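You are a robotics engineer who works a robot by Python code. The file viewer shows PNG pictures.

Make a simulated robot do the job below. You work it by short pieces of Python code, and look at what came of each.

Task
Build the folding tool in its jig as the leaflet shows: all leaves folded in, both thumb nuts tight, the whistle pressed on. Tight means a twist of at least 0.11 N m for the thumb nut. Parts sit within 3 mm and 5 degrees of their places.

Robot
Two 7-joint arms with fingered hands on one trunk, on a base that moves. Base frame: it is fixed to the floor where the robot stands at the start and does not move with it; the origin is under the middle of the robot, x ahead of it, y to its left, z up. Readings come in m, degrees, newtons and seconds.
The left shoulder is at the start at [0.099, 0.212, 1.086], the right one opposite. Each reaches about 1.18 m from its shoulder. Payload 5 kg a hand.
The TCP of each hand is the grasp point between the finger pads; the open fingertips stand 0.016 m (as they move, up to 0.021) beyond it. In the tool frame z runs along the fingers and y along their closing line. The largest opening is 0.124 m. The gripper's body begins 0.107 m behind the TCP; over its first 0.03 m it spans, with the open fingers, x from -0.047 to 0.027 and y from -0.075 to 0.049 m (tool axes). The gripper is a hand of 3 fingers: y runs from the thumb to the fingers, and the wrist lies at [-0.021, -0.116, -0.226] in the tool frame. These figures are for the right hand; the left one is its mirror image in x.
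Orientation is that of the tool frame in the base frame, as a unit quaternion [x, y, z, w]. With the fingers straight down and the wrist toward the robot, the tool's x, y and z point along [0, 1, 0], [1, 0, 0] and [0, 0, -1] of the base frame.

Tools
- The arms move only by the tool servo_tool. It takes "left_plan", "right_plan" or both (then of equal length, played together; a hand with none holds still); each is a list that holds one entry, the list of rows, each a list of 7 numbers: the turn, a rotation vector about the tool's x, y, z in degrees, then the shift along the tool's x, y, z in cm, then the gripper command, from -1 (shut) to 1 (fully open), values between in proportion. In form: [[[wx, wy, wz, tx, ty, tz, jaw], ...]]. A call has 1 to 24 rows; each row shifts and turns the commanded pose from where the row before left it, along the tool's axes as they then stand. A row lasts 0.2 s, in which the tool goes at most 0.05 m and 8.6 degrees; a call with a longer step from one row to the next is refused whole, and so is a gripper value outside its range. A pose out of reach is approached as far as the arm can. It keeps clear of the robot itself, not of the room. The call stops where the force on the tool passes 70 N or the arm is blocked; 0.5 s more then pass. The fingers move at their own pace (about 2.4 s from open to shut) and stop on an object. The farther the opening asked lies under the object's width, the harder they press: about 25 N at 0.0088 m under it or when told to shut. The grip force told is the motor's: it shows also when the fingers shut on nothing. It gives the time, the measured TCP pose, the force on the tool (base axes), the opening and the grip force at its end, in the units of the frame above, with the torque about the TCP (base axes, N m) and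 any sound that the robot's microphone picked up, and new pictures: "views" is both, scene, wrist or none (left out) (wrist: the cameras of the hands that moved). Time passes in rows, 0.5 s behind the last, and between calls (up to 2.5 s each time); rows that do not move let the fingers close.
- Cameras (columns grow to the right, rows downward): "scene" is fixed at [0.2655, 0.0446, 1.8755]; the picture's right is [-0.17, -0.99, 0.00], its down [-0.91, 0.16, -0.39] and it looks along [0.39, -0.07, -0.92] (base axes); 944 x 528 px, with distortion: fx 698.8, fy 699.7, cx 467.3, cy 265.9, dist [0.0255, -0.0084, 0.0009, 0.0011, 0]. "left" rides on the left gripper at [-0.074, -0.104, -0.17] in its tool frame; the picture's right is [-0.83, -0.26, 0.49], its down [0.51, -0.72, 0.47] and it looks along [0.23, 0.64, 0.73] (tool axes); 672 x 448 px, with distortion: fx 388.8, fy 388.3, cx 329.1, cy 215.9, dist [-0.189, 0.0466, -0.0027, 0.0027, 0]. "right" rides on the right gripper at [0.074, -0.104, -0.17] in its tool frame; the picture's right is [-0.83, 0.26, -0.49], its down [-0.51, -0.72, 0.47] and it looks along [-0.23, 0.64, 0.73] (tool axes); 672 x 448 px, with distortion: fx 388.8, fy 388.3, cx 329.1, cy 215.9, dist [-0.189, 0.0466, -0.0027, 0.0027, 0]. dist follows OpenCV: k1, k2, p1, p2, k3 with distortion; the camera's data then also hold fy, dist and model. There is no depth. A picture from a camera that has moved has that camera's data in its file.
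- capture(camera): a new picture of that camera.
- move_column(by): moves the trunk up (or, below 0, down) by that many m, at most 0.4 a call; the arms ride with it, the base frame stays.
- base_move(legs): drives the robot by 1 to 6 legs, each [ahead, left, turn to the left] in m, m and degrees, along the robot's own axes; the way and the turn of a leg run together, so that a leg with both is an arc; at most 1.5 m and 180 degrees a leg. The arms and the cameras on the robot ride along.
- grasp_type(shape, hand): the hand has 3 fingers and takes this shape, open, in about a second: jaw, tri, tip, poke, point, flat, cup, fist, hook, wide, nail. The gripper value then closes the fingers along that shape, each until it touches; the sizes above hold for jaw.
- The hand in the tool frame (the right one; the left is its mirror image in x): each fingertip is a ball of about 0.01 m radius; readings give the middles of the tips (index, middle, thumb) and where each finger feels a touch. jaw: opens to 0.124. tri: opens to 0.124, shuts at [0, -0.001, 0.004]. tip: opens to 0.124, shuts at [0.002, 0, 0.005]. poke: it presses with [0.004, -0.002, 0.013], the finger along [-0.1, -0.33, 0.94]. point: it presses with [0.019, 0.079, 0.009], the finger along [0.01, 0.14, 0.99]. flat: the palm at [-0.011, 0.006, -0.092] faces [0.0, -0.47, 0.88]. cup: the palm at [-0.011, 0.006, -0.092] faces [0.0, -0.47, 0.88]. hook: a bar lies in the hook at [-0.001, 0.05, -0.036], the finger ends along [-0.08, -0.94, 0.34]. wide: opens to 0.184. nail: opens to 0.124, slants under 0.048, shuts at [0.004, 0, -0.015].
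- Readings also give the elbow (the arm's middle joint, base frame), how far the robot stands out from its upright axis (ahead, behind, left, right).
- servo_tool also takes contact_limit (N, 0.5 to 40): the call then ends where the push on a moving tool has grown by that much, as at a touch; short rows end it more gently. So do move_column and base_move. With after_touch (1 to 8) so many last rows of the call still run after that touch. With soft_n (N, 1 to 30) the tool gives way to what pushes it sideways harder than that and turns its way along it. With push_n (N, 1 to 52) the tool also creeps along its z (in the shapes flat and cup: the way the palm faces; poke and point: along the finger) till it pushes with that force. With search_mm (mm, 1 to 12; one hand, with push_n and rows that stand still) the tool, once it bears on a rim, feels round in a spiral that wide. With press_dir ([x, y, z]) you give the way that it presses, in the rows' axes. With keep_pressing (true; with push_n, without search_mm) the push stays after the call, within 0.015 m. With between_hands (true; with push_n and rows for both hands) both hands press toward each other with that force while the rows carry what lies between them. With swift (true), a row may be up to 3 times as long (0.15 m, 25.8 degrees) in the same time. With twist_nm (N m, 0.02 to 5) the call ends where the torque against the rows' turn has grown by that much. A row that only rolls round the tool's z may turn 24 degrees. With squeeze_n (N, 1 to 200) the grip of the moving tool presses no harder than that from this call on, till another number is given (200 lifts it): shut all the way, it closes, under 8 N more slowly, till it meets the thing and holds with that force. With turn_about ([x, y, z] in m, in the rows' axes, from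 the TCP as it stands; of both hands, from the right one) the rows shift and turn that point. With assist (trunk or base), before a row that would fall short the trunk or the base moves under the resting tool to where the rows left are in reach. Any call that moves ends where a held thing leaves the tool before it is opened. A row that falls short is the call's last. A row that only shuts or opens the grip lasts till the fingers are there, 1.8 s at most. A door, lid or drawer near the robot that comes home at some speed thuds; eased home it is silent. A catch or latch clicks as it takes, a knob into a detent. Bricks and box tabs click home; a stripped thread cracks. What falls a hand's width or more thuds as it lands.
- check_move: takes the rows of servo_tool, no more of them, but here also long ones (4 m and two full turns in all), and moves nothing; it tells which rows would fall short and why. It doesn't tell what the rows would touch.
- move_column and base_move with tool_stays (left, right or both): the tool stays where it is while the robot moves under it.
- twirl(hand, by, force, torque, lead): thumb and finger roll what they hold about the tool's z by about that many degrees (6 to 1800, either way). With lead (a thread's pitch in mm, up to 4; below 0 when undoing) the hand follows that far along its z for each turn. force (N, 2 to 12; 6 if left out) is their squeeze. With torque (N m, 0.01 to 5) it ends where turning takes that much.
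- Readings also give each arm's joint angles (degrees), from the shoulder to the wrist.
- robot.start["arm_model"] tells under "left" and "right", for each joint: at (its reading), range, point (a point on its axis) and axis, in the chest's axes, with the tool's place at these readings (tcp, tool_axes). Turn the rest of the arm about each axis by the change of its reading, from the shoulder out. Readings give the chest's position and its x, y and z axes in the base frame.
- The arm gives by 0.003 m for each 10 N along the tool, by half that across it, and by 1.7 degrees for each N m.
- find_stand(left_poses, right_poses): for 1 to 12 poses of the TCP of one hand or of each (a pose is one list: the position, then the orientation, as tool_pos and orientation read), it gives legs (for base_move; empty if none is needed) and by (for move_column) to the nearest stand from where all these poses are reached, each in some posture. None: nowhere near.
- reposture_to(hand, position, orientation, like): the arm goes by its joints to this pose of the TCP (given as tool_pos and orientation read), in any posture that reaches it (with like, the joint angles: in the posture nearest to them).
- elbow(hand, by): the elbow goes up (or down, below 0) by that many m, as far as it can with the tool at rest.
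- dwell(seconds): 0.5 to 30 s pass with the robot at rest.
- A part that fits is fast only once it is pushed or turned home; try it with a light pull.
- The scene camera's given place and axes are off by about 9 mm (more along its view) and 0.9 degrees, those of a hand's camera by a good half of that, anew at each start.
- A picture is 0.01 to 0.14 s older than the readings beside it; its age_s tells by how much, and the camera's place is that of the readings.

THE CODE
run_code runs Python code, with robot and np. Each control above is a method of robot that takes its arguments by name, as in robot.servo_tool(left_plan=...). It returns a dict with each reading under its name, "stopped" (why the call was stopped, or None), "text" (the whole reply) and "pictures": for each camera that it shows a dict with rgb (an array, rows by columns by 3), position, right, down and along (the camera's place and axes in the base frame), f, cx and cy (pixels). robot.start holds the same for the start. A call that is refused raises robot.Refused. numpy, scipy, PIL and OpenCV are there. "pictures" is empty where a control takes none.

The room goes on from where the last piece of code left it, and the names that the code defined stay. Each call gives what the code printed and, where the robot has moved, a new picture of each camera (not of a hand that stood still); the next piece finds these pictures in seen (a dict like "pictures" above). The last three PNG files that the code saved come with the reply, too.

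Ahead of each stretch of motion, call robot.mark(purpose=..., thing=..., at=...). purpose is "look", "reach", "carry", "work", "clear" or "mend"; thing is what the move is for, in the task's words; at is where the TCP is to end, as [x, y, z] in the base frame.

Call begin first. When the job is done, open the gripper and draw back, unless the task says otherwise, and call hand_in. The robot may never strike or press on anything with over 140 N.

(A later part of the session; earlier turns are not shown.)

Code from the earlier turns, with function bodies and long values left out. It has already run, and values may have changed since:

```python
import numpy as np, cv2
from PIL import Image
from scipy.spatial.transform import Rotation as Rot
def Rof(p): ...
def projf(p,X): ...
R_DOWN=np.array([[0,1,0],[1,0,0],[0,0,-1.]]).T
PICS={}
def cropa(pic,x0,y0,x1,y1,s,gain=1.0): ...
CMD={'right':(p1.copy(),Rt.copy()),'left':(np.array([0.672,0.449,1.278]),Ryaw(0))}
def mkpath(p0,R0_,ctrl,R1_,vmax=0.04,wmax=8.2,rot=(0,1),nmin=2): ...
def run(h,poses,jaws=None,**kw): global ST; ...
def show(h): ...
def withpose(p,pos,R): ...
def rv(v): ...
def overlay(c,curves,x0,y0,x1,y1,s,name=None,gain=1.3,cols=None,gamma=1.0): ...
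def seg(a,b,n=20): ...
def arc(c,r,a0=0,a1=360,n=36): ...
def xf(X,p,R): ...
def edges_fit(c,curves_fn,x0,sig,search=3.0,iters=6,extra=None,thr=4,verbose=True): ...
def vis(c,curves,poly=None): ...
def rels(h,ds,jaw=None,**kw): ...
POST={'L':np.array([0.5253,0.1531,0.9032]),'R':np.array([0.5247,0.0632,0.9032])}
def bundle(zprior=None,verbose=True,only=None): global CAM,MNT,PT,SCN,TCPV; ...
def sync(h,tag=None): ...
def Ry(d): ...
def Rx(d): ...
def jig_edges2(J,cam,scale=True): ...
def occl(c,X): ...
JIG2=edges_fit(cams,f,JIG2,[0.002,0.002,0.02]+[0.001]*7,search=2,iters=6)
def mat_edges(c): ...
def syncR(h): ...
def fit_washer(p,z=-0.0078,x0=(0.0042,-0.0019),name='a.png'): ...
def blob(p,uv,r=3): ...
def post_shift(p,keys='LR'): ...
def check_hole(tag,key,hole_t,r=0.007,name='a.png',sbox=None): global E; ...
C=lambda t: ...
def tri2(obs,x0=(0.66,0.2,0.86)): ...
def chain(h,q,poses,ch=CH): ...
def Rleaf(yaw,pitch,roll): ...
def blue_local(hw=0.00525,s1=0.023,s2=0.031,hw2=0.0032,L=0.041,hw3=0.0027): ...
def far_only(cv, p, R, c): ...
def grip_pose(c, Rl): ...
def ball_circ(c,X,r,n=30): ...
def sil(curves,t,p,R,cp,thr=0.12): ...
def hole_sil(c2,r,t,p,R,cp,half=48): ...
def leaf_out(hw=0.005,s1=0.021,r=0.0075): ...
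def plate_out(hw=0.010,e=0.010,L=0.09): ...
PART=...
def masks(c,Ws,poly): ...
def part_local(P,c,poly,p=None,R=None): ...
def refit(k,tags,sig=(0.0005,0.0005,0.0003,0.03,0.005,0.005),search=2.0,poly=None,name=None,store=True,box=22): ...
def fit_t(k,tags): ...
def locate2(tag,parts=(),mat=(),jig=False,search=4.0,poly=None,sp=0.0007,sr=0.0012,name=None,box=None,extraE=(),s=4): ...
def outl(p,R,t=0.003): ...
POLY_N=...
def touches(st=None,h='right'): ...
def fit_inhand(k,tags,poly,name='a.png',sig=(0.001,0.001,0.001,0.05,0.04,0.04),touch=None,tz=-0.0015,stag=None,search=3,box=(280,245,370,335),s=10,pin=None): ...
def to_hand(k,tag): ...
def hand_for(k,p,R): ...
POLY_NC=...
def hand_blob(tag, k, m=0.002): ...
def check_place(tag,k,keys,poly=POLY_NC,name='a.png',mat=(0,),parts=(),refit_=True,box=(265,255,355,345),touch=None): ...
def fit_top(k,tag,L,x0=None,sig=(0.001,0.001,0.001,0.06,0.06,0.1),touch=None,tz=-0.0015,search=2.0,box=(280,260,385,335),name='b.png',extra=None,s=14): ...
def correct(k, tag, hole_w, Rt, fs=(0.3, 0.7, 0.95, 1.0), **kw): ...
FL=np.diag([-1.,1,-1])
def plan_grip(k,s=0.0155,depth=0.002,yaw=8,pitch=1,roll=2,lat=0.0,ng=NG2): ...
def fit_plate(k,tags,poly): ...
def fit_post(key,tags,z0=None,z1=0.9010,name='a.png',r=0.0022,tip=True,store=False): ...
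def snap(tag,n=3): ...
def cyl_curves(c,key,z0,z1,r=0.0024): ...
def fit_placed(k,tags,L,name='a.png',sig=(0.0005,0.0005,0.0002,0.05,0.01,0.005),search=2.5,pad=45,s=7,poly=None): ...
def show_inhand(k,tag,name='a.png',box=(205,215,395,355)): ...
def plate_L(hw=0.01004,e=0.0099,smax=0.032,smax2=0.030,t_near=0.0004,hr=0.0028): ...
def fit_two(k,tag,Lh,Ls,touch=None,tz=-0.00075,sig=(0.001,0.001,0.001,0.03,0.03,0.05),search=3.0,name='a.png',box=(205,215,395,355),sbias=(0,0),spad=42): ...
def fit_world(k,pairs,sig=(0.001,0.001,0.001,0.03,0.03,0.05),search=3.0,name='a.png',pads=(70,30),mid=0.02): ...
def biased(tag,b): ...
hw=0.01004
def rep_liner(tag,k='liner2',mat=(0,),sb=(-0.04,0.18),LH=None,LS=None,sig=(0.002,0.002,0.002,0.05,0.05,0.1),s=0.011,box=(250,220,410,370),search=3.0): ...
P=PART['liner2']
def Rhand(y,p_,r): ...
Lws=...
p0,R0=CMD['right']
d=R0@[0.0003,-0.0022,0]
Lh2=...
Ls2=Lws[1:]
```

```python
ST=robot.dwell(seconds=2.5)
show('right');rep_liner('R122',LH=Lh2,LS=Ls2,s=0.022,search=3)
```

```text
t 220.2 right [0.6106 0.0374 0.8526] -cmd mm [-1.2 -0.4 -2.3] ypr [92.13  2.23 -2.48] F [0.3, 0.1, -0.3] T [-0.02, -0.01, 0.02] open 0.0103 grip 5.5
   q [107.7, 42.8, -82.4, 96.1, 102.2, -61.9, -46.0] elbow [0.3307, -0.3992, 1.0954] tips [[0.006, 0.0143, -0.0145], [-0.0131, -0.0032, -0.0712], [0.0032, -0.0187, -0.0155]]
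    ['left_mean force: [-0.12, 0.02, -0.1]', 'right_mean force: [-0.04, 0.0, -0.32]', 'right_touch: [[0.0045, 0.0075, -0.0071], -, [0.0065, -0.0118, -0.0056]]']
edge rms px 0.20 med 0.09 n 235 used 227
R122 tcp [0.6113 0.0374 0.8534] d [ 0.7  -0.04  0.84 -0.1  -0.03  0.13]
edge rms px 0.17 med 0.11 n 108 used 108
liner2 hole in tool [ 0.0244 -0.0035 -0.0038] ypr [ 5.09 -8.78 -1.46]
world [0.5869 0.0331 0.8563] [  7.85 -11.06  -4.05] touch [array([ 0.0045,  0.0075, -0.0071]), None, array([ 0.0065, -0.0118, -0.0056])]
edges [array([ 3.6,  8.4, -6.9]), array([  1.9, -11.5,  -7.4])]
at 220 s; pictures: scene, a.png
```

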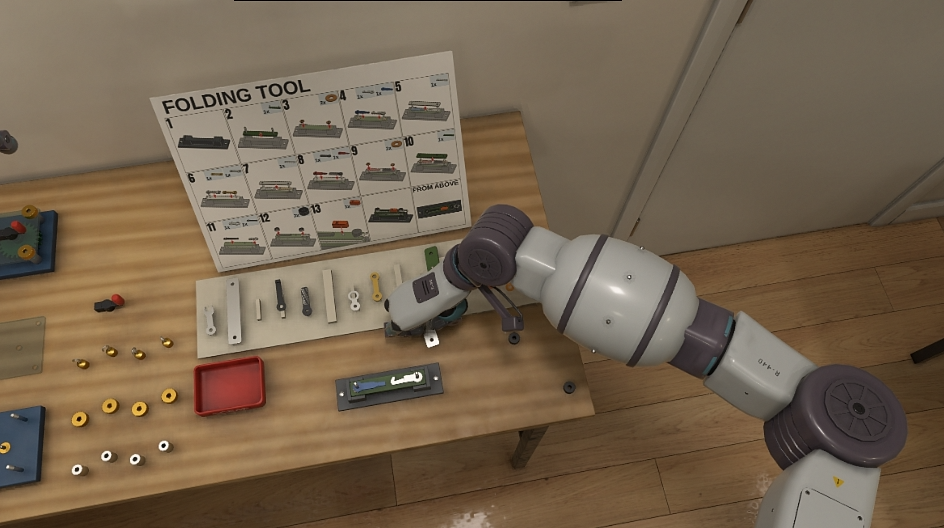

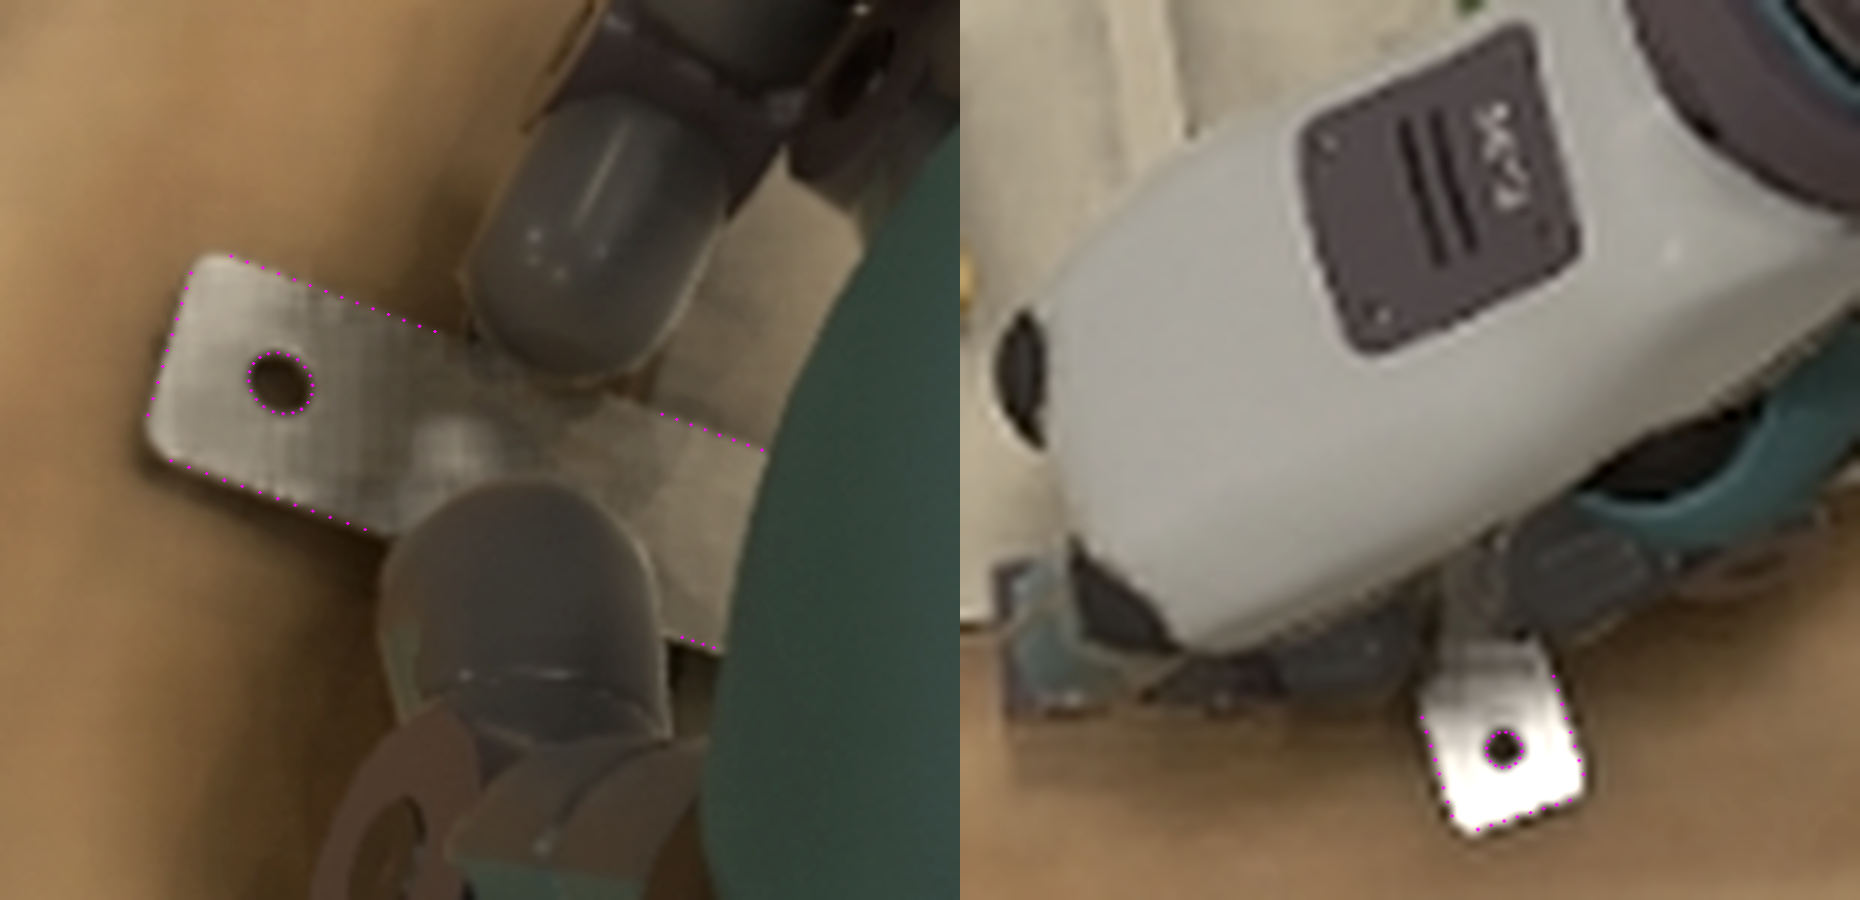

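```python
ST=robot.dwell(seconds=3.0)
show('right');rep_liner('R123',LH=Lh2,LS=Ls2,s=0.022,search=3)
ims=[cropa(CAM[t],270,245,390,340,5,1.4) for t in ('R121','R122','R123')]
d1=np.clip(128+3*(ims[1].astype(int)-ims[0]),0,255).astype(np.uint8);d2=np.clip(128+3*(ims[2].astype(int)-ims[1]),0,255).astype(np.uint8)
Image.fromarray(np.vstack([np.hstack(ims),np.hstack([d1,d2,d2*0])])).save('b.png')
```

```text
t 223.2 right [0.6106 0.0374 0.8526] -cmd mm [-1.2 -0.4 -2.3] ypr [92.13  2.23 -2.48] F [0.9, -0.3, -0.7] T [-0.04, 0.0, 0.04] open 0.0103 grip 6.0
   q [107.7, 42.8, -82.4, 96.1, 102.2, -61.9, -46.0] elbow [0.3307, -0.3992, 1.0954] tips [[0.006, 0.0143, -0.0145], [-0.0131, -0.0032, -0.0712], [0.0032, -0.0187, -0.0155]]
    ['left_mean force: [-0.03, -0.06, -0.02]', 'right_mean force: [0.02, -0.03, -0.43]', 'right_touch: [[0.0031, 0.0086, -0.0072], -, [0.0062, -0.0117, -0.0066]]']
edge rms px 0.20 med 0.09 n 235 used 228
R123 tcp [0.6113 0.0374 0.8534] d [ 0.7  -0.04  0.83 -0.1  -0.03  0.13]
edge rms px 0.17 med 0.12 n 108 used 108
liner2 hole in tool [ 0.0244 -0.0035 -0.0038] ypr [ 5.2  -8.61 -1.52]
world [0.5869 0.033  0.8563] [  7.95 -10.89  -4.11] touch [array([ 0.0031,  0.0086, -0.0072]), None, array([ 0.0062, -0.0117, -0.0066])]
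edges [array([ 3.6,  8.5, -6.9]), array([  1.9, -11.5,  -7.4])]
at 223 s; pictures: scene, a.png, b.png
```

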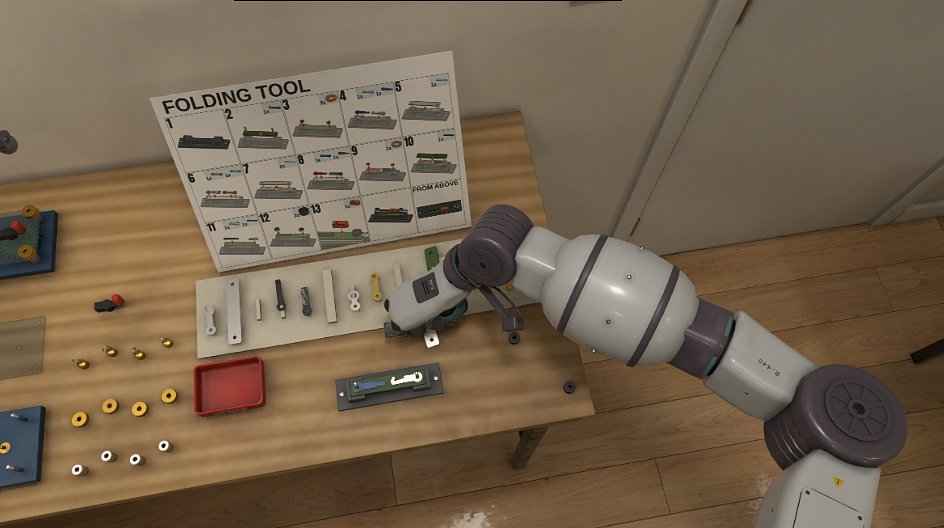

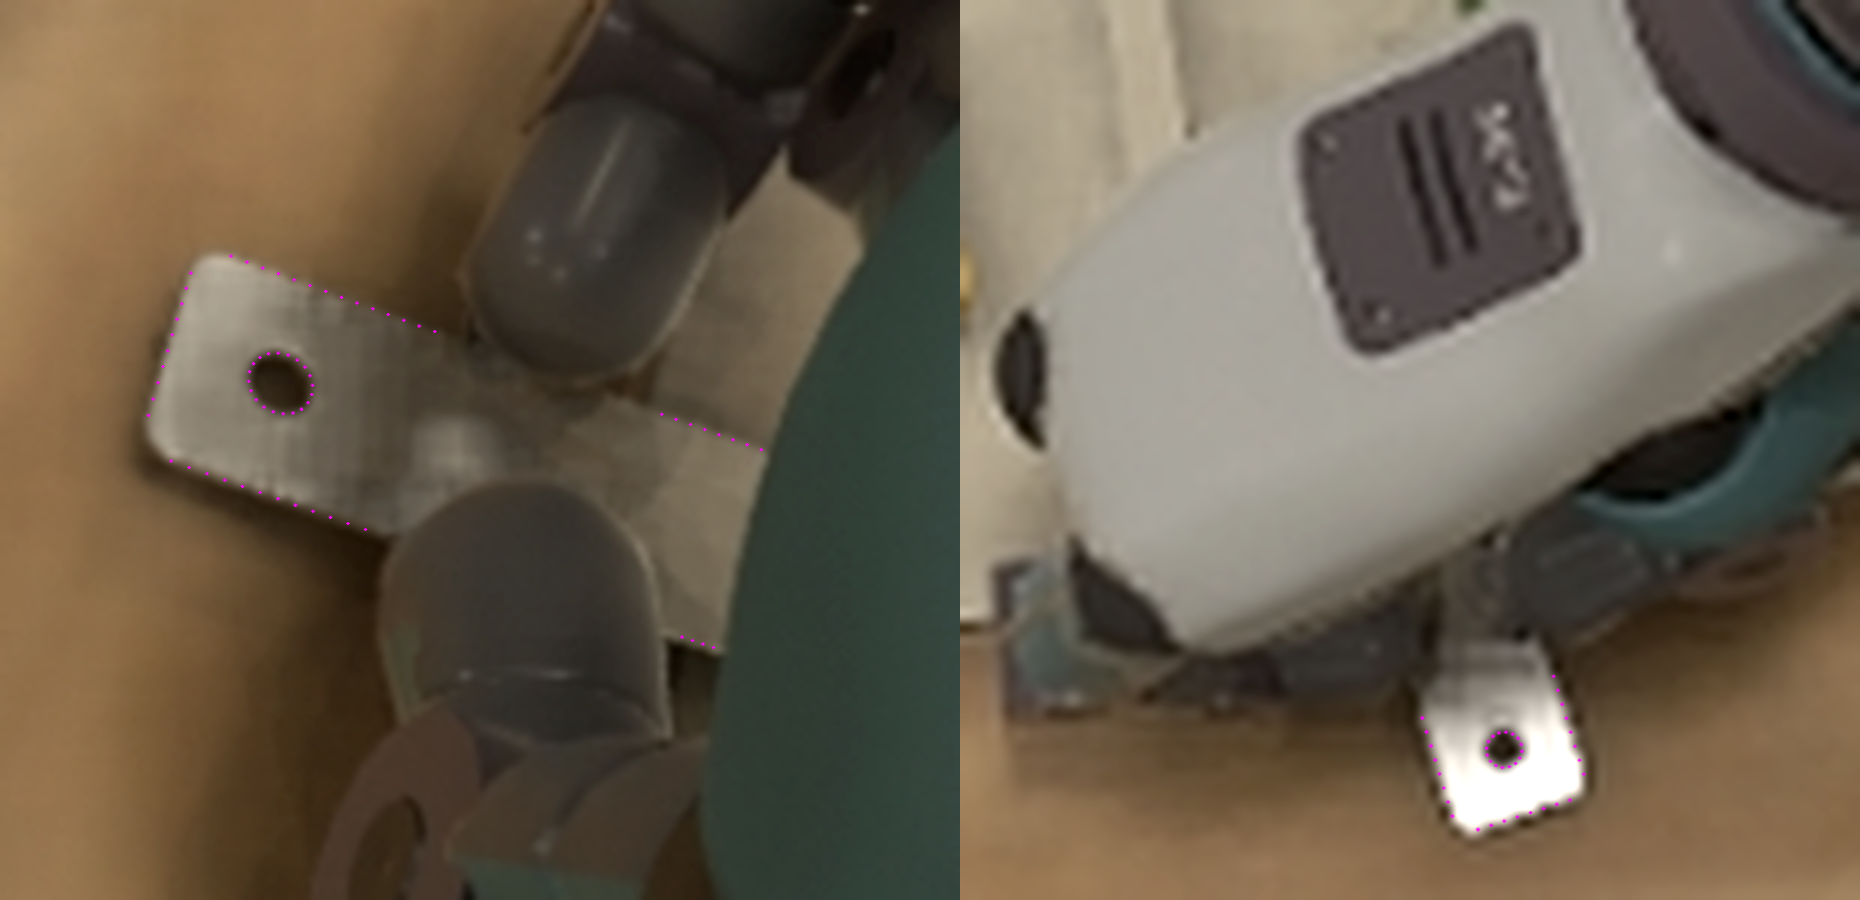

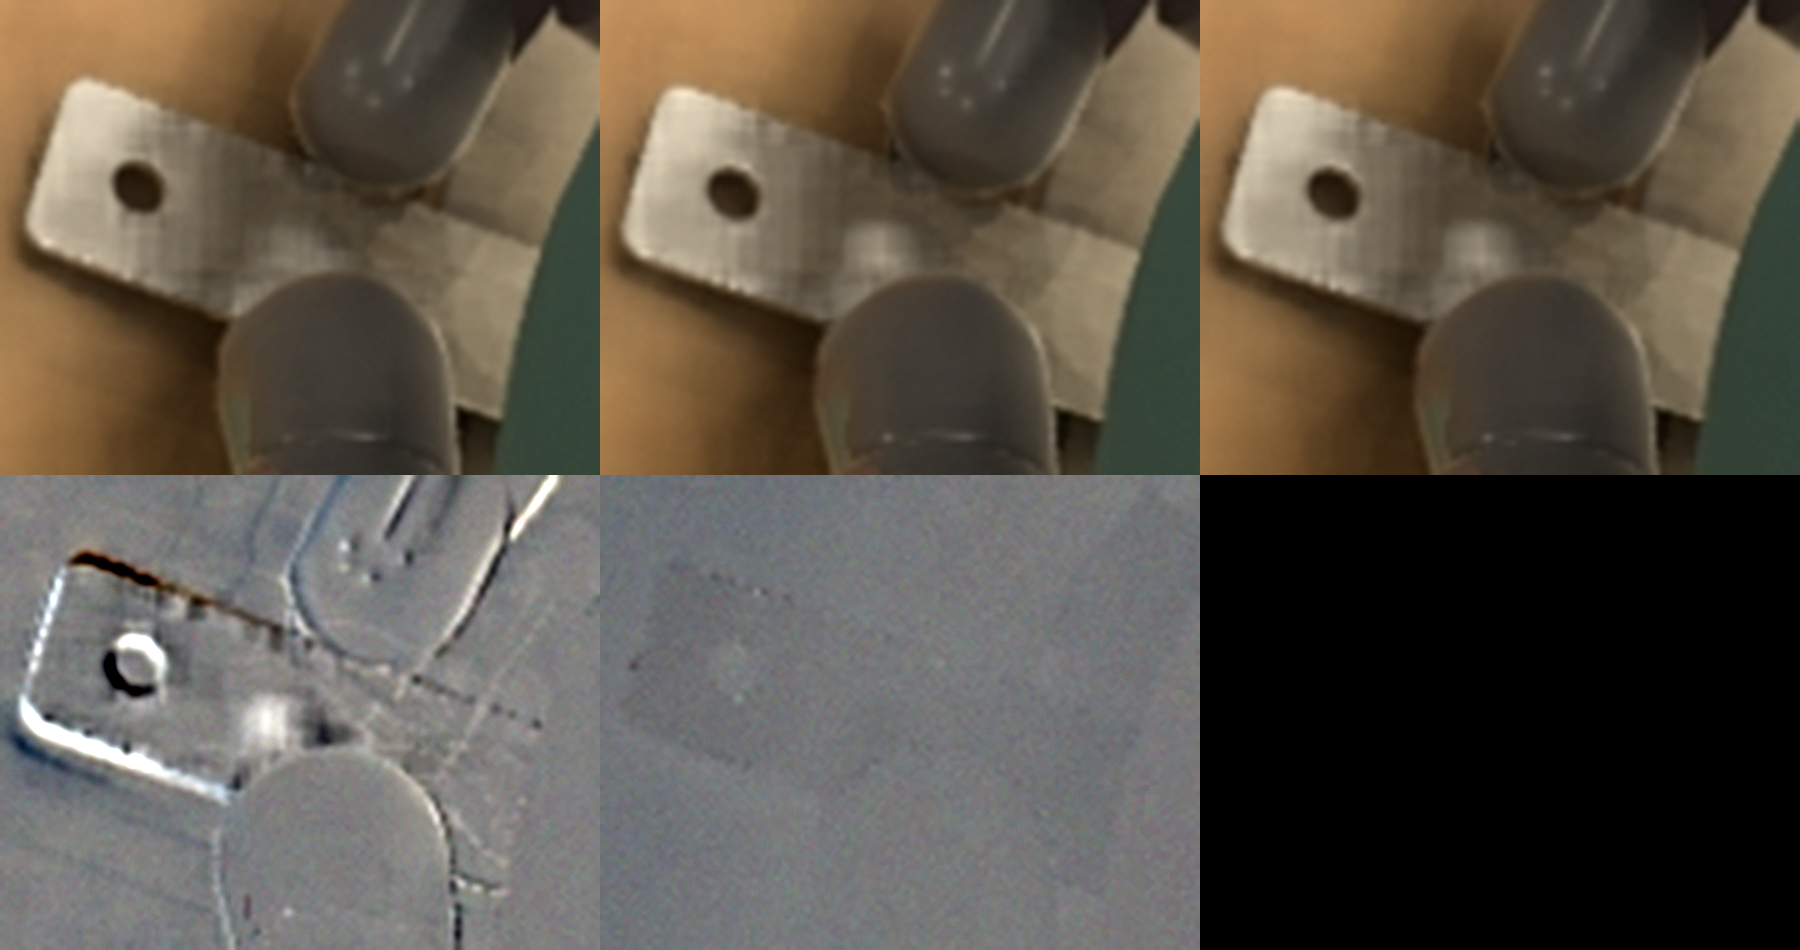

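```python
P=PART['liner2']
ax=POST['L']-POST['R'];YAWJ=np.arctan2(ax[1],ax[0]);print(np.degrees(YAWJ),np.linalg.norm(ax))
Rt=Rleaf(YAWJ,np.radians(1.0),0)
p,R=hand_for('liner2',POST['R']+[0,0,0.0015+0.006],Rt)
print(p,np.round(Rot.from_matrix(R@R_DOWN.T).as_euler('ZYX',degrees=True),2))
sync('right','R123');syncR('right');p0,R0=CMD['right']
poses=mkpath(p0,R0,[p0+[0,0,0.05],p0+[-0.01,0.01,0.075],p+[0.01,-0.005,0.035],p],R,vmax=0.016,wmax=6.5,rot=(0.15,0.9))
print(len(poses))
q=chain('right',np.array(ST['right_joint angles']),poses[2::4]+[poses[-1]])
for pp,RR_ in poses[::2]:
    pts=[pp+RR_@x for x in ([0.003,0,-0.005],[-0.002,0.035,-0.007],[-0.005,0.06,-0.012],P['tp']+P['tR']@[-0.01,0,-0.0015],P['tp']+P['tR']@[0.1,0,-0.0015])]
    print(' | '.join('%.3f %.3f %.3f'%tuple(x) for x in pts))
```

```text
89.93633804896157 0.0900000555555384
[0.5245 0.0867 0.9029] [174.81  -0.82   7.72]
22
[0.611 0.037 0.856] e 0.0000 m 48.0 [106.  43. -80.  96. 101. -63. -46.] elbow [ 0.329 -0.397  1.088]
[0.609 0.039 0.881] e 0.0000 m 43.7 [107.  40. -78.  93. 107. -71. -56.] elbow [ 0.344 -0.381  1.095]
[0.588 0.052 0.915] e 0.0000 m 30.0 [114.  34. -84.  87. 118. -85. -75.] elbow [ 0.378 -0.34   1.134]
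[0.55  0.073 0.923] e 0.0000 m 21.8 [121.  28. -94.  86. 126. -93. -92.] elbow [ 0.403 -0.295  1.181]
[0.527 0.085 0.909] e 0.0000 m 16.6 [ 127.   22. -105.   86.  129.  -98. -110.] elbow [ 0.421 -0.245  1.217]
[0.524 0.087 0.903] e 0.0000 m 16.9 [ 127.   21. -105.   86.  129.  -98. -110.] elbow [ 0.422 -0.242  1.217]
0.608 0.037 0.858 | 0.612 0.073 0.859 | 0.614 0.098 0.863 | 0.577 0.032 0.853 | 0.684 0.046 0.874
0.608 0.037 0.861 | 0.612 0.073 0.862 | 0.614 0.098 0.866 | 0.577 0.032 0.856 | 0.684 0.046 0.877
0.608 0.038 0.871 | 0.611 0.073 0.871 | 0.612 0.098 0.875 | 0.577 0.031 0.865 | 0.684 0.048 0.886
0.606 0.039 0.886 | 0.603 0.074 0.886 | 0.601 0.099 0.890 | 0.577 0.027 0.881 | 0.680 0.061 0.899
0.600 0.043 0.905 | 0.590 0.076 0.905 | 0.582 0.101 0.909 | 0.573 0.025 0.902 | 0.667 0.081 0.916
0.586 0.051 0.920 | 0.569 0.082 0.920 | 0.556 0.104 0.924 | 0.564 0.028 0.918 | 0.644 0.102 0.929
0.568 0.061 0.928 | 0.545 0.087 0.928 | 0.528 0.106 0.932 | 0.551 0.034 0.926 | 0.614 0.124 0.934
0.549 0.071 0.928 | 0.521 0.092 0.929 | 0.500 0.107 0.933 | 0.538 0.041 0.927 | 0.581 0.143 0.933
0.534 0.079 0.923 | 0.502 0.093 0.924 | 0.479 0.104 0.928 | 0.530 0.048 0.922 | 0.550 0.156 0.926
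0.527 0.083 0.914 | 0.493 0.092 0.916 | 0.468 0.098 0.921 | 0.528 0.051 0.914 | 0.530 0.161 0.916
0.525 0.084 0.909 | 0.490 0.093 0.911 | 0.466 0.099 0.916 | 0.526 0.053 0.909 | 0.526 0.163 0.911
at 223 s; pictures: none, as the robot has not moved
```

```python
robot.mark(purpose='carry',thing='liner',at=[float(x) for x in p])
run('right',poses)
show('right');print(touches());snap('R124')
tp,tR,E=locate2('R124',(),mat=(),jig=True,poly=POLY_NC+[hand_blob('R124','liner2')],search=5)
show_inhand('liner2','R124',box=(250,220,410,370))
```

```text
t 227.9 right [0.5252 0.087  0.9055] -cmd mm [0.7 0.3 2.6] ypr [175.07  -0.8    7.82] F [0.0, -0.1, -0.2] T [-0.01, 0.01, 0.03] open 0.0103 grip 6.6
   q [121.2, 22.5, -96.3, 86.3, 123.4, -103.5, -106.5] elbow [0.4206, -0.2503, 1.1691] tips [[0.006, 0.0143, -0.0145], [-0.0131, -0.0032, -0.0712], [0.0032, -0.0187, -0.0155]]
    ['right_touch: [[0.003, 0.0092, -0.0068], -, [0.0055, -0.0119, -0.0056]]', "right joints allow a turn about the tool's z of: [260.0, -70.0]"]
[array([ 0.003 ,  0.0092, -0.0068]), None, array([ 0.0055, -0.0119, -0.0056])]
edge rms px 0.14 med 0.09 n 84 used 81
R124 tcp [0.524  0.0869 0.9048] d [-1.21 -0.1  -0.66  0.   -0.01  0.02]
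at 228 s; pictures: scene, right, a.png
```

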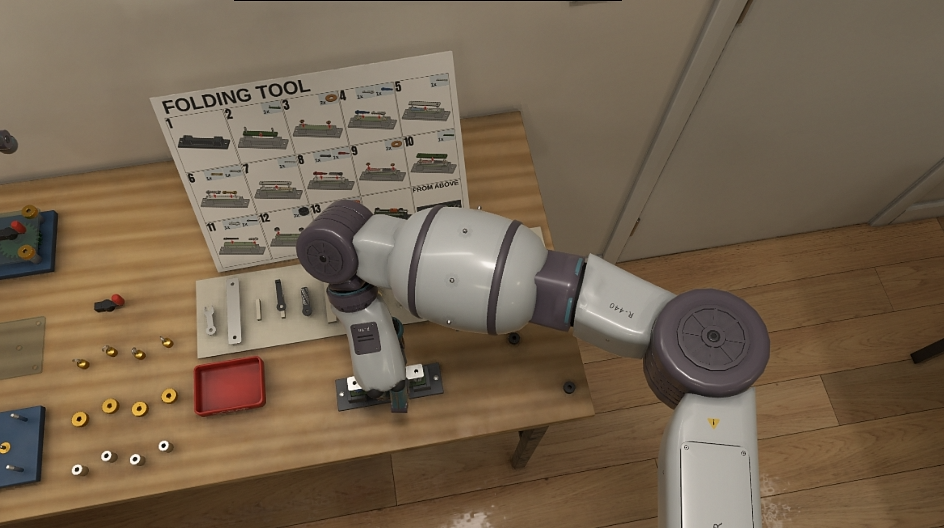

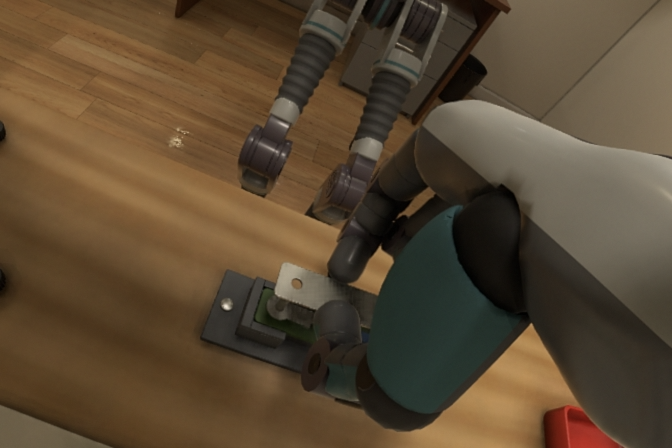

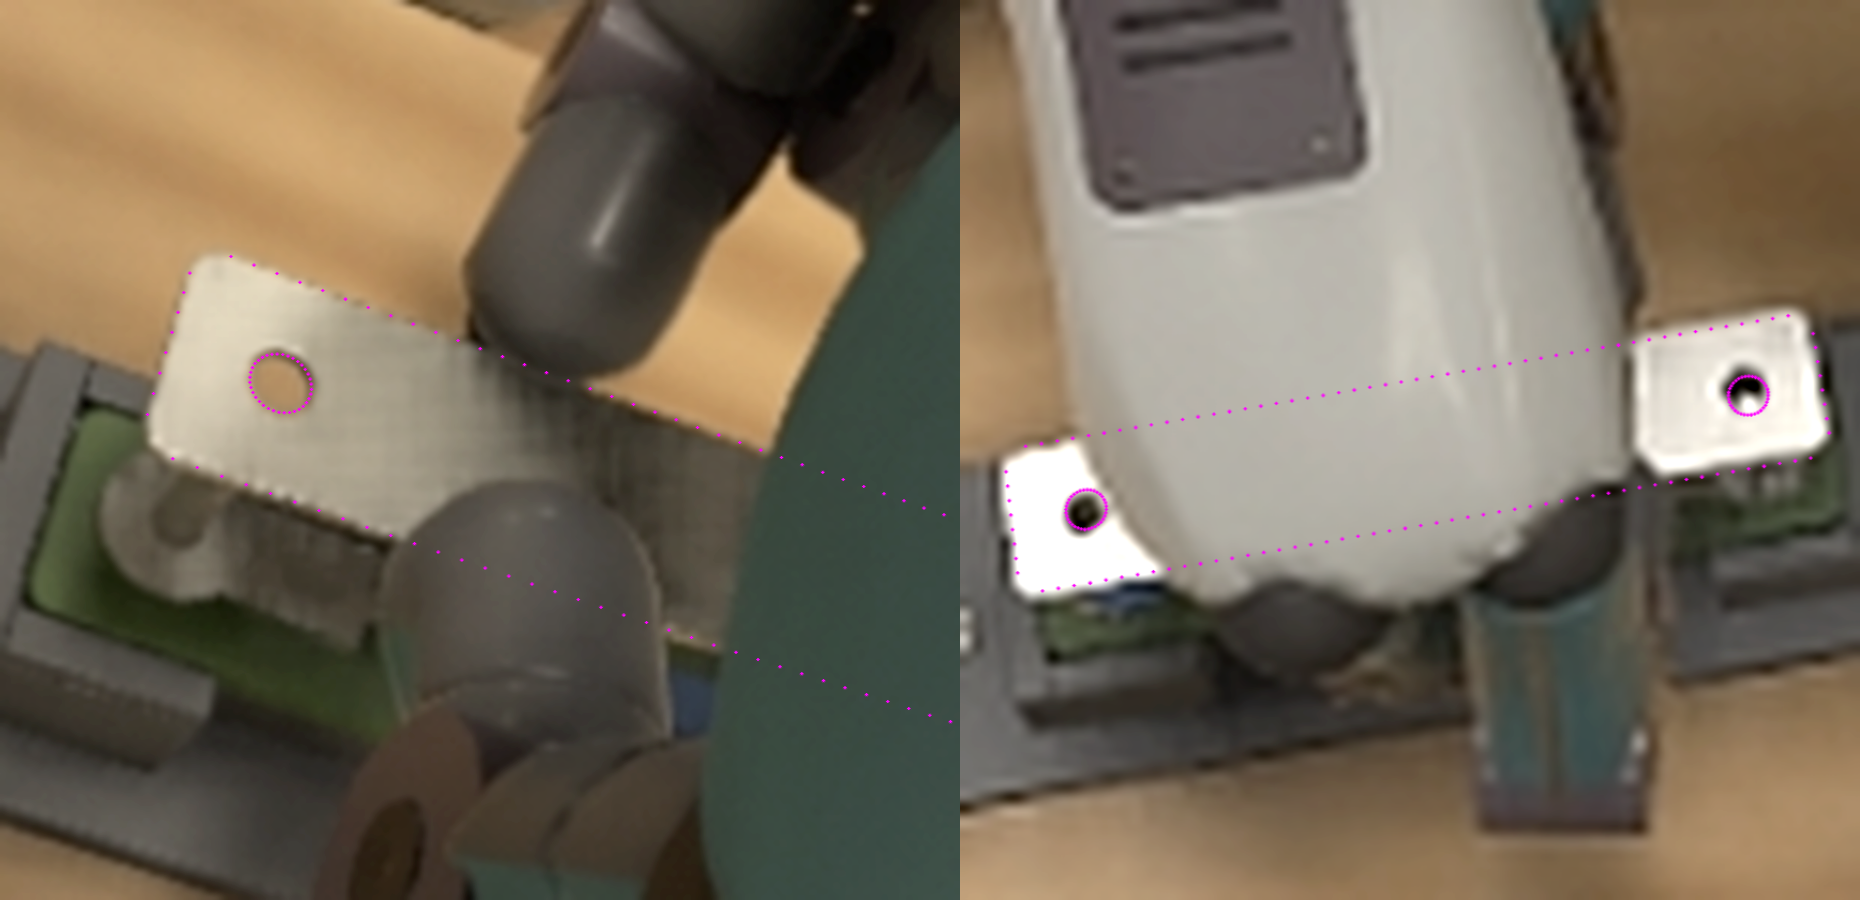

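```python
print(JIG2)
cS0=CAM['SR123']
EJ=jig_edges2(JIG2,cS0);EJ=[X[~occl(cS0,X)] for X in EJ];EJ=[X for X in EJ if len(X)>2]
Rj=Rleaf(YAWJ,0,0)
sc=[xf(X,np.array([POST['R'][0],POST['R'][1],0.876]),Rj) for X in plate_out(0.011,0.011)]
def shift_fit(c,curves,search=2.0):
    def f(x):
        out=[]
        for X in curves:
            d=np.linalg.norm(X-c['position'],axis=1)[:,None]*0+((X-c['position'])@Rof(c))[:,2:3]
            out.append(X+d*(x[0]*Rof(c)[:,0]+x[1]*Rof(c)[:,1])/c['f'])
        return out
    x=edges_fit(c,f,[0,0],[1,1],search=search);return x,f(x)
x,cv=shift_fit(cS0,EJ);print('all',x)
for nm,m in (('L',lambda X:X[:,1]>0.125),('R',lambda X:X[:,1]<0.09)):
    EE=[X[m(X)] for X in EJ];EE=[X for X in EE if len(X)>2];print(nm,shift_fit(cS0,EE)[0])
overlay(biased('SR123',x),EJ+[seg(POST[k]-[0,0,0.022],POST[k],6) for k in 'LR'],330,355,450,415,15,'a.png',gain=1.3,gamma=0.8,cols=[(255,0,255)]*40)
```

```text
[0.5255 0.1079 0.0002 0.0804 0.0242 0.8551 0.0619 0.0158 0.8754 0.8512]
edge rms px 0.18 med 0.14 n 240 used 216
all [-0.2177 -0.0784]
edge rms px 0.16 med 0.12 n 108 used 96
L [-0.2548 -0.1392]
edge rms px 0.19 med 0.15 n 106 used 94
R [-0.1751 -0.0129]
at 228 s; pictures: a.png
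```

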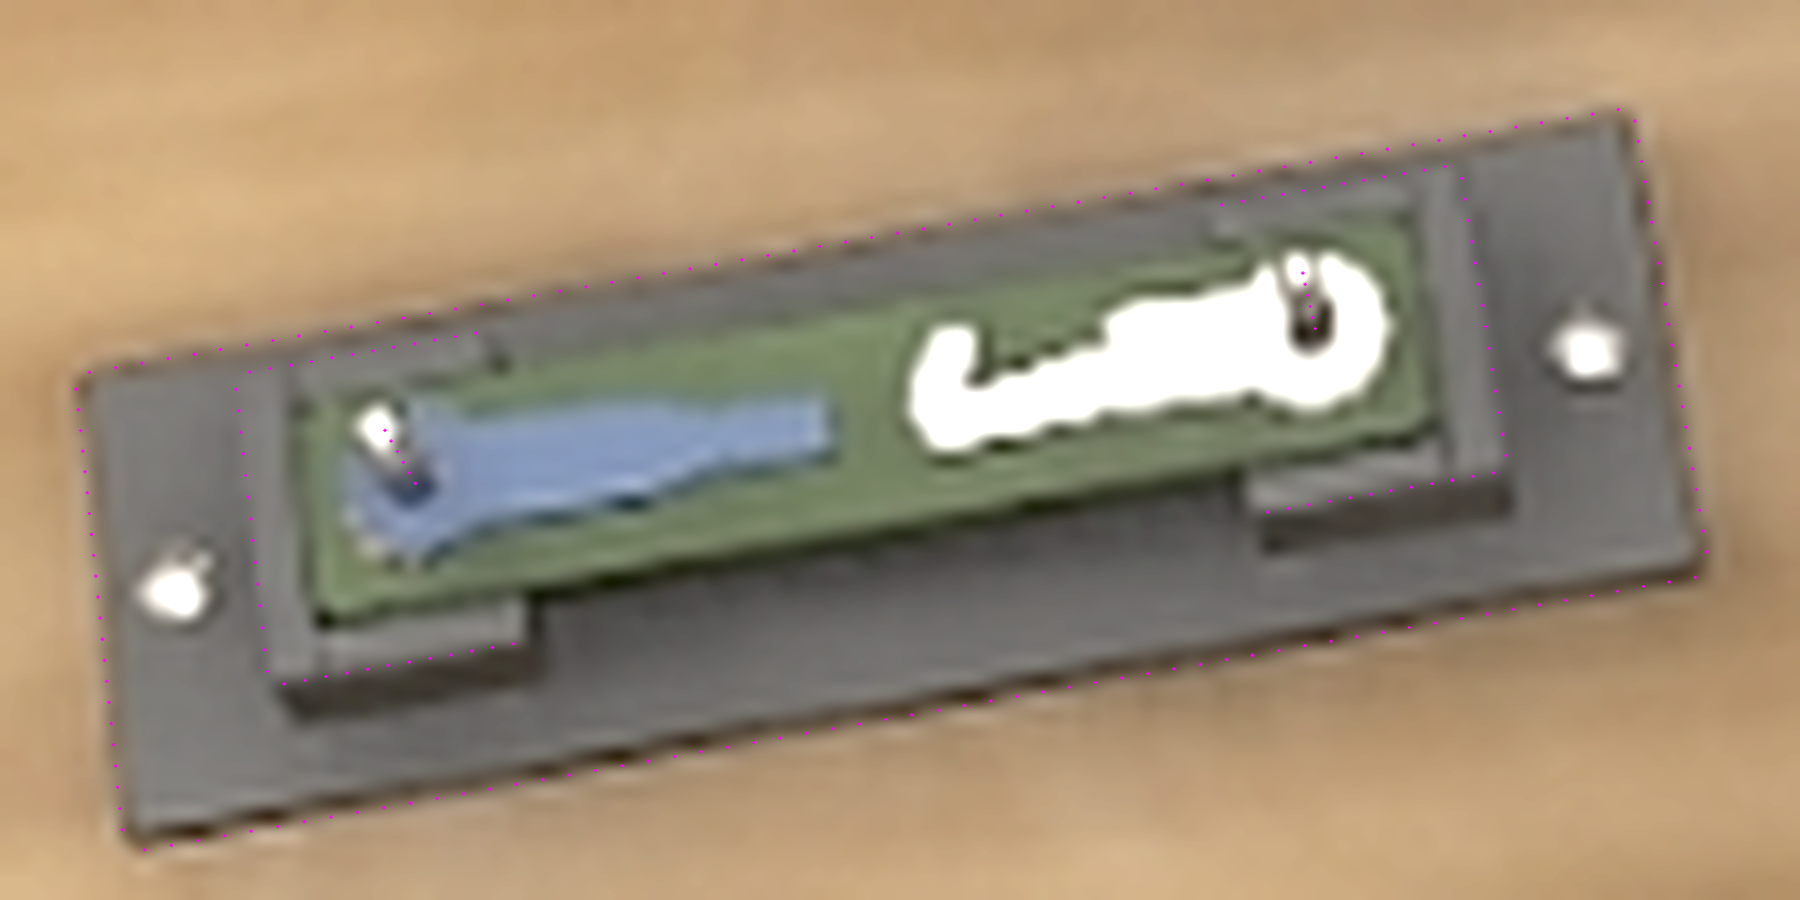

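```python
STACKZ=0.8802
print(POST)
xr=fit_post('R',['R105','R110','R113','R115','R119'],z0=0.884,name='a.png') 
xl=fit_post('L',['R110','R113','R115','R119'],z0=0.884,name='b.png')
im=Image.open('a.png');im.resize((1900,int(im.height*1900/im.width))).save('a.png')
```

```text
{'L': array([0.526 , 0.1528, 0.9024]), 'R': array([0.5259, 0.0628, 0.9024])}
edge rms px 0.24 med 0.17 n 165 used 152
R shift mm [-0.13  0.39  2.46  0.31]
edge rms px 0.18 med 0.10 n 132 used 113
L shift mm [-0.12  0.31  2.43 -1.03]
at 228 s; pictures: b.png, a.png
```

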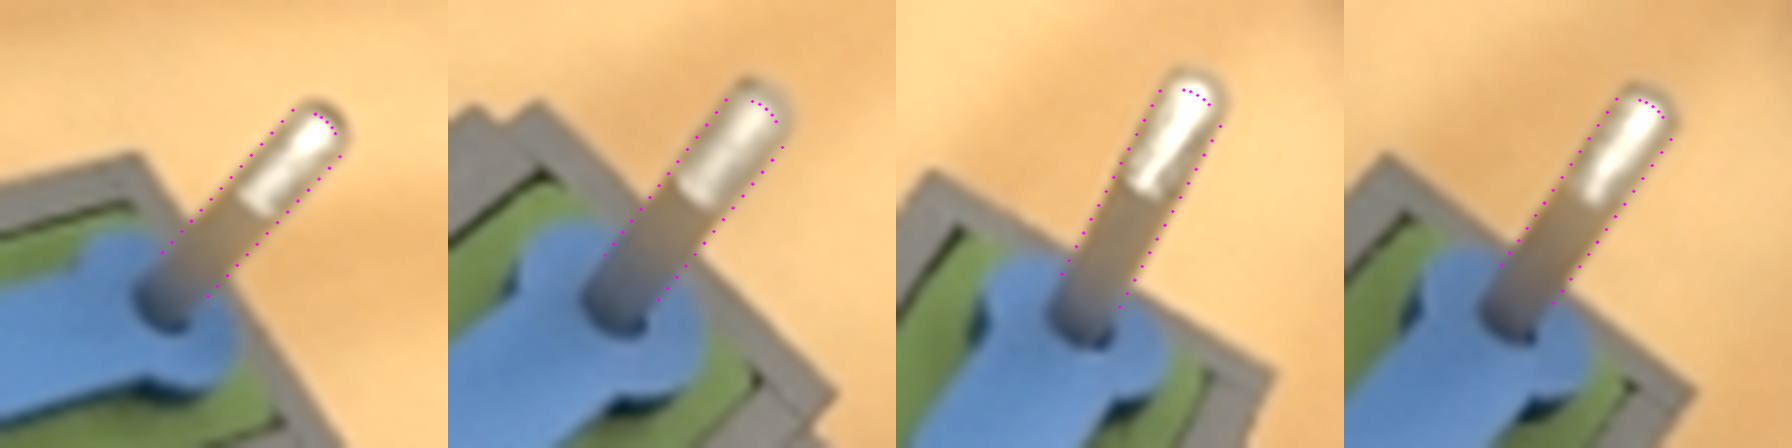

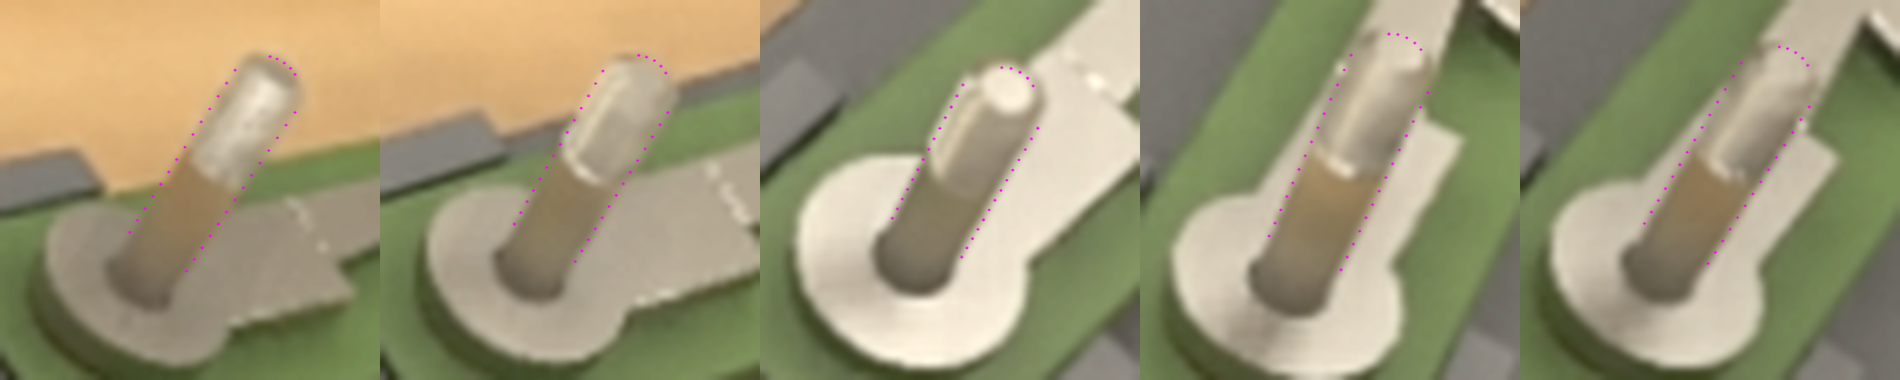

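```python
POST['L']=np.array([0.5259,0.15312,0.9024]);POST['R']=np.array([0.5258,0.06315,0.9024]);SB=(-0.22,-0.08)
def joint(tag,k,Lh,Ls,keys,posts=(),poly=POLY_NC,mat=(),sig_in=(0.0003,0.0003,0.0003,0.008,0.008,0.015),search=2.5,name='a.png',box=(250,235,400,385),zp=None,spad=42,sp=0.0008,parts=()):
    P=PART[k];p=PICS[tag];m=MNT[p['cam']];pl=poly+[hand_blob(tag,k)]
    tp0,tR0,E=locate2(tag,parts,mat=mat,jig=True,poly=pl,search=4.5)
    c0=CAM[tag];cS=biased('S'+tag,SB);E=list(E)
    for key in posts:
        X=POST[key];d=X-c0['position'];n=np.array([-d[1],d[0],0]);n/=np.linalg.norm(n)
        for sg in (1,-1):
            S_=seg(np.r_[X[:2],STACKZ+0.002]+sg*0.00245*n,np.r_[X[:2],0.901]+sg*0.00245*n,16);mk_=vis(c0,[S_],pl)[0]
            if mk_.sum()>2: E.append(S_[mk_])
    pt,Rt=P['tp'].copy(),P['tR'].copy()
    def st(x): return tp0+x[:3],rv(x[3:6])@tR0,pt+x[6:9],Rt@Rleaf(*x[9:12])
    def f(x):
        tp,tR,a,B=st(x);cp,cR=tp+tR@m[0],tR@m[1]
        back=lambda X:((X-cp)@cR)@Rof(c0).T+c0['position']
        pw,Rw=tp+tR@a,tR@B
        return [[back(X) for X in E]+[back(xf(X,pw,Rw)) for X in Lh]]+([[xf(X,pw,Rw) for X in Ls]] if Ls else [])
    ex=lambda x:np.r_[(tp0+x[:3]-p['tp']-[0,0,0.0003])/sp,Rot.from_matrix(rv(x[3:6])@tR0@p['tR'].T).as_rotvec()/0.0015]
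    x=edges_fit([c0]+([cS] if Ls else []),f,np.zeros(12),[0.01]*3+[0.02]*3+list(sig_in),search=search,extra=ex)
    cv=f(x);tp,tR,P['tp'],P['tR']=st(x);TCPV[tag]=(tp,tR)
    pw,Rw=tp+tR@P['tp'],tR@P['tR'];P['p'],P['R']=pw,Rw
    print('tcp',tp,'-read',np.round((tp-p['tp'])*1000,2),'in hand',P['tp'],np.round(Rot.from_matrix(FL@P['tR']).as_euler('ZYX',degrees=True),2))
    print('part',pw,np.round(Rot.from_matrix(Rw).as_euler('ZYX',degrees=True),2));out=[]
    for key,h in zip(keys,P['holes']):
        X=pw+Rw@[h[0],h[1],-P['t']];out.append(POST[key]-X);print(key,'post - hole bottom mm',np.round(out[-1]*1000,2))
    i1=overlay(c0,cv[0],*box,900//(box[3]-box[1]),gain=1.2,gamma=0.8,cols=[(0,255,255)]*len(E)+[(255,0,255)]*30);ims=[i1]
    u,v=np.round(projf(cS,pw+Rw@[P['holes'][-1][0]/2,0,0])[0]).astype(int)
    cs_=[xf(X,pw,Rw) for X in (Ls or P['out'])]
    ims.append(cv2.resize(overlay(cS,cs_+[POST[key] for key in keys],u-spad,v-spad,u+spad,v+spad,450//spad,gain=1.0,gamma=0.9,cols=[(255,0,255)]*len(cs_)+[(0,255,0)]*2),(i1.shape[0],)*2))
    CAM[tag]=withpose(p,tp+tR@m[0],tR@m[1])
    if name: Image.fromarray(np.hstack(ims)).save(name)
    return out
Ls3=[seg([0.1,-0.007,0],[0.1,0.007,0],10),seg([-0.01,0.007,0],[-0.01,-0.007,0],10),seg([0.009,hw,-0.0003],[-0.007,hw,-0.0003],12),seg([-0.007,-hw,0],[0.009,-hw,0],12),seg([0.097,hw,-0.0003],[0.090,hw,-0.0003],6),seg([0.090,-hw,0],[0.097,-hw,0],6)]
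out=joint('R124','liner2',Lh2,Ls3,'RL',posts='R')
```

```text
edge rms px 0.14 med 0.09 n 84 used 80
R124 tcp [0.524  0.0869 0.9048] d [-1.21 -0.1  -0.66  0.   -0.01  0.02]
edge rms px 0.21 med 0.14 n 223 used 218
tcp [0.5242 0.0869 0.9054] -read [-1.04 -0.14 -0.13] in hand [ 0.0244 -0.0036 -0.0041] [ 5.68 -7.84 -1.78]
part [0.5259 0.063  0.9127] [90.77 -0.13 -0.2 ]
R post - hole bottom mm [-0.1   0.11 -8.8 ]
L post - hole bottom mm [ 1.22  0.09 -9.01]
at 228 s; pictures: a.png
```

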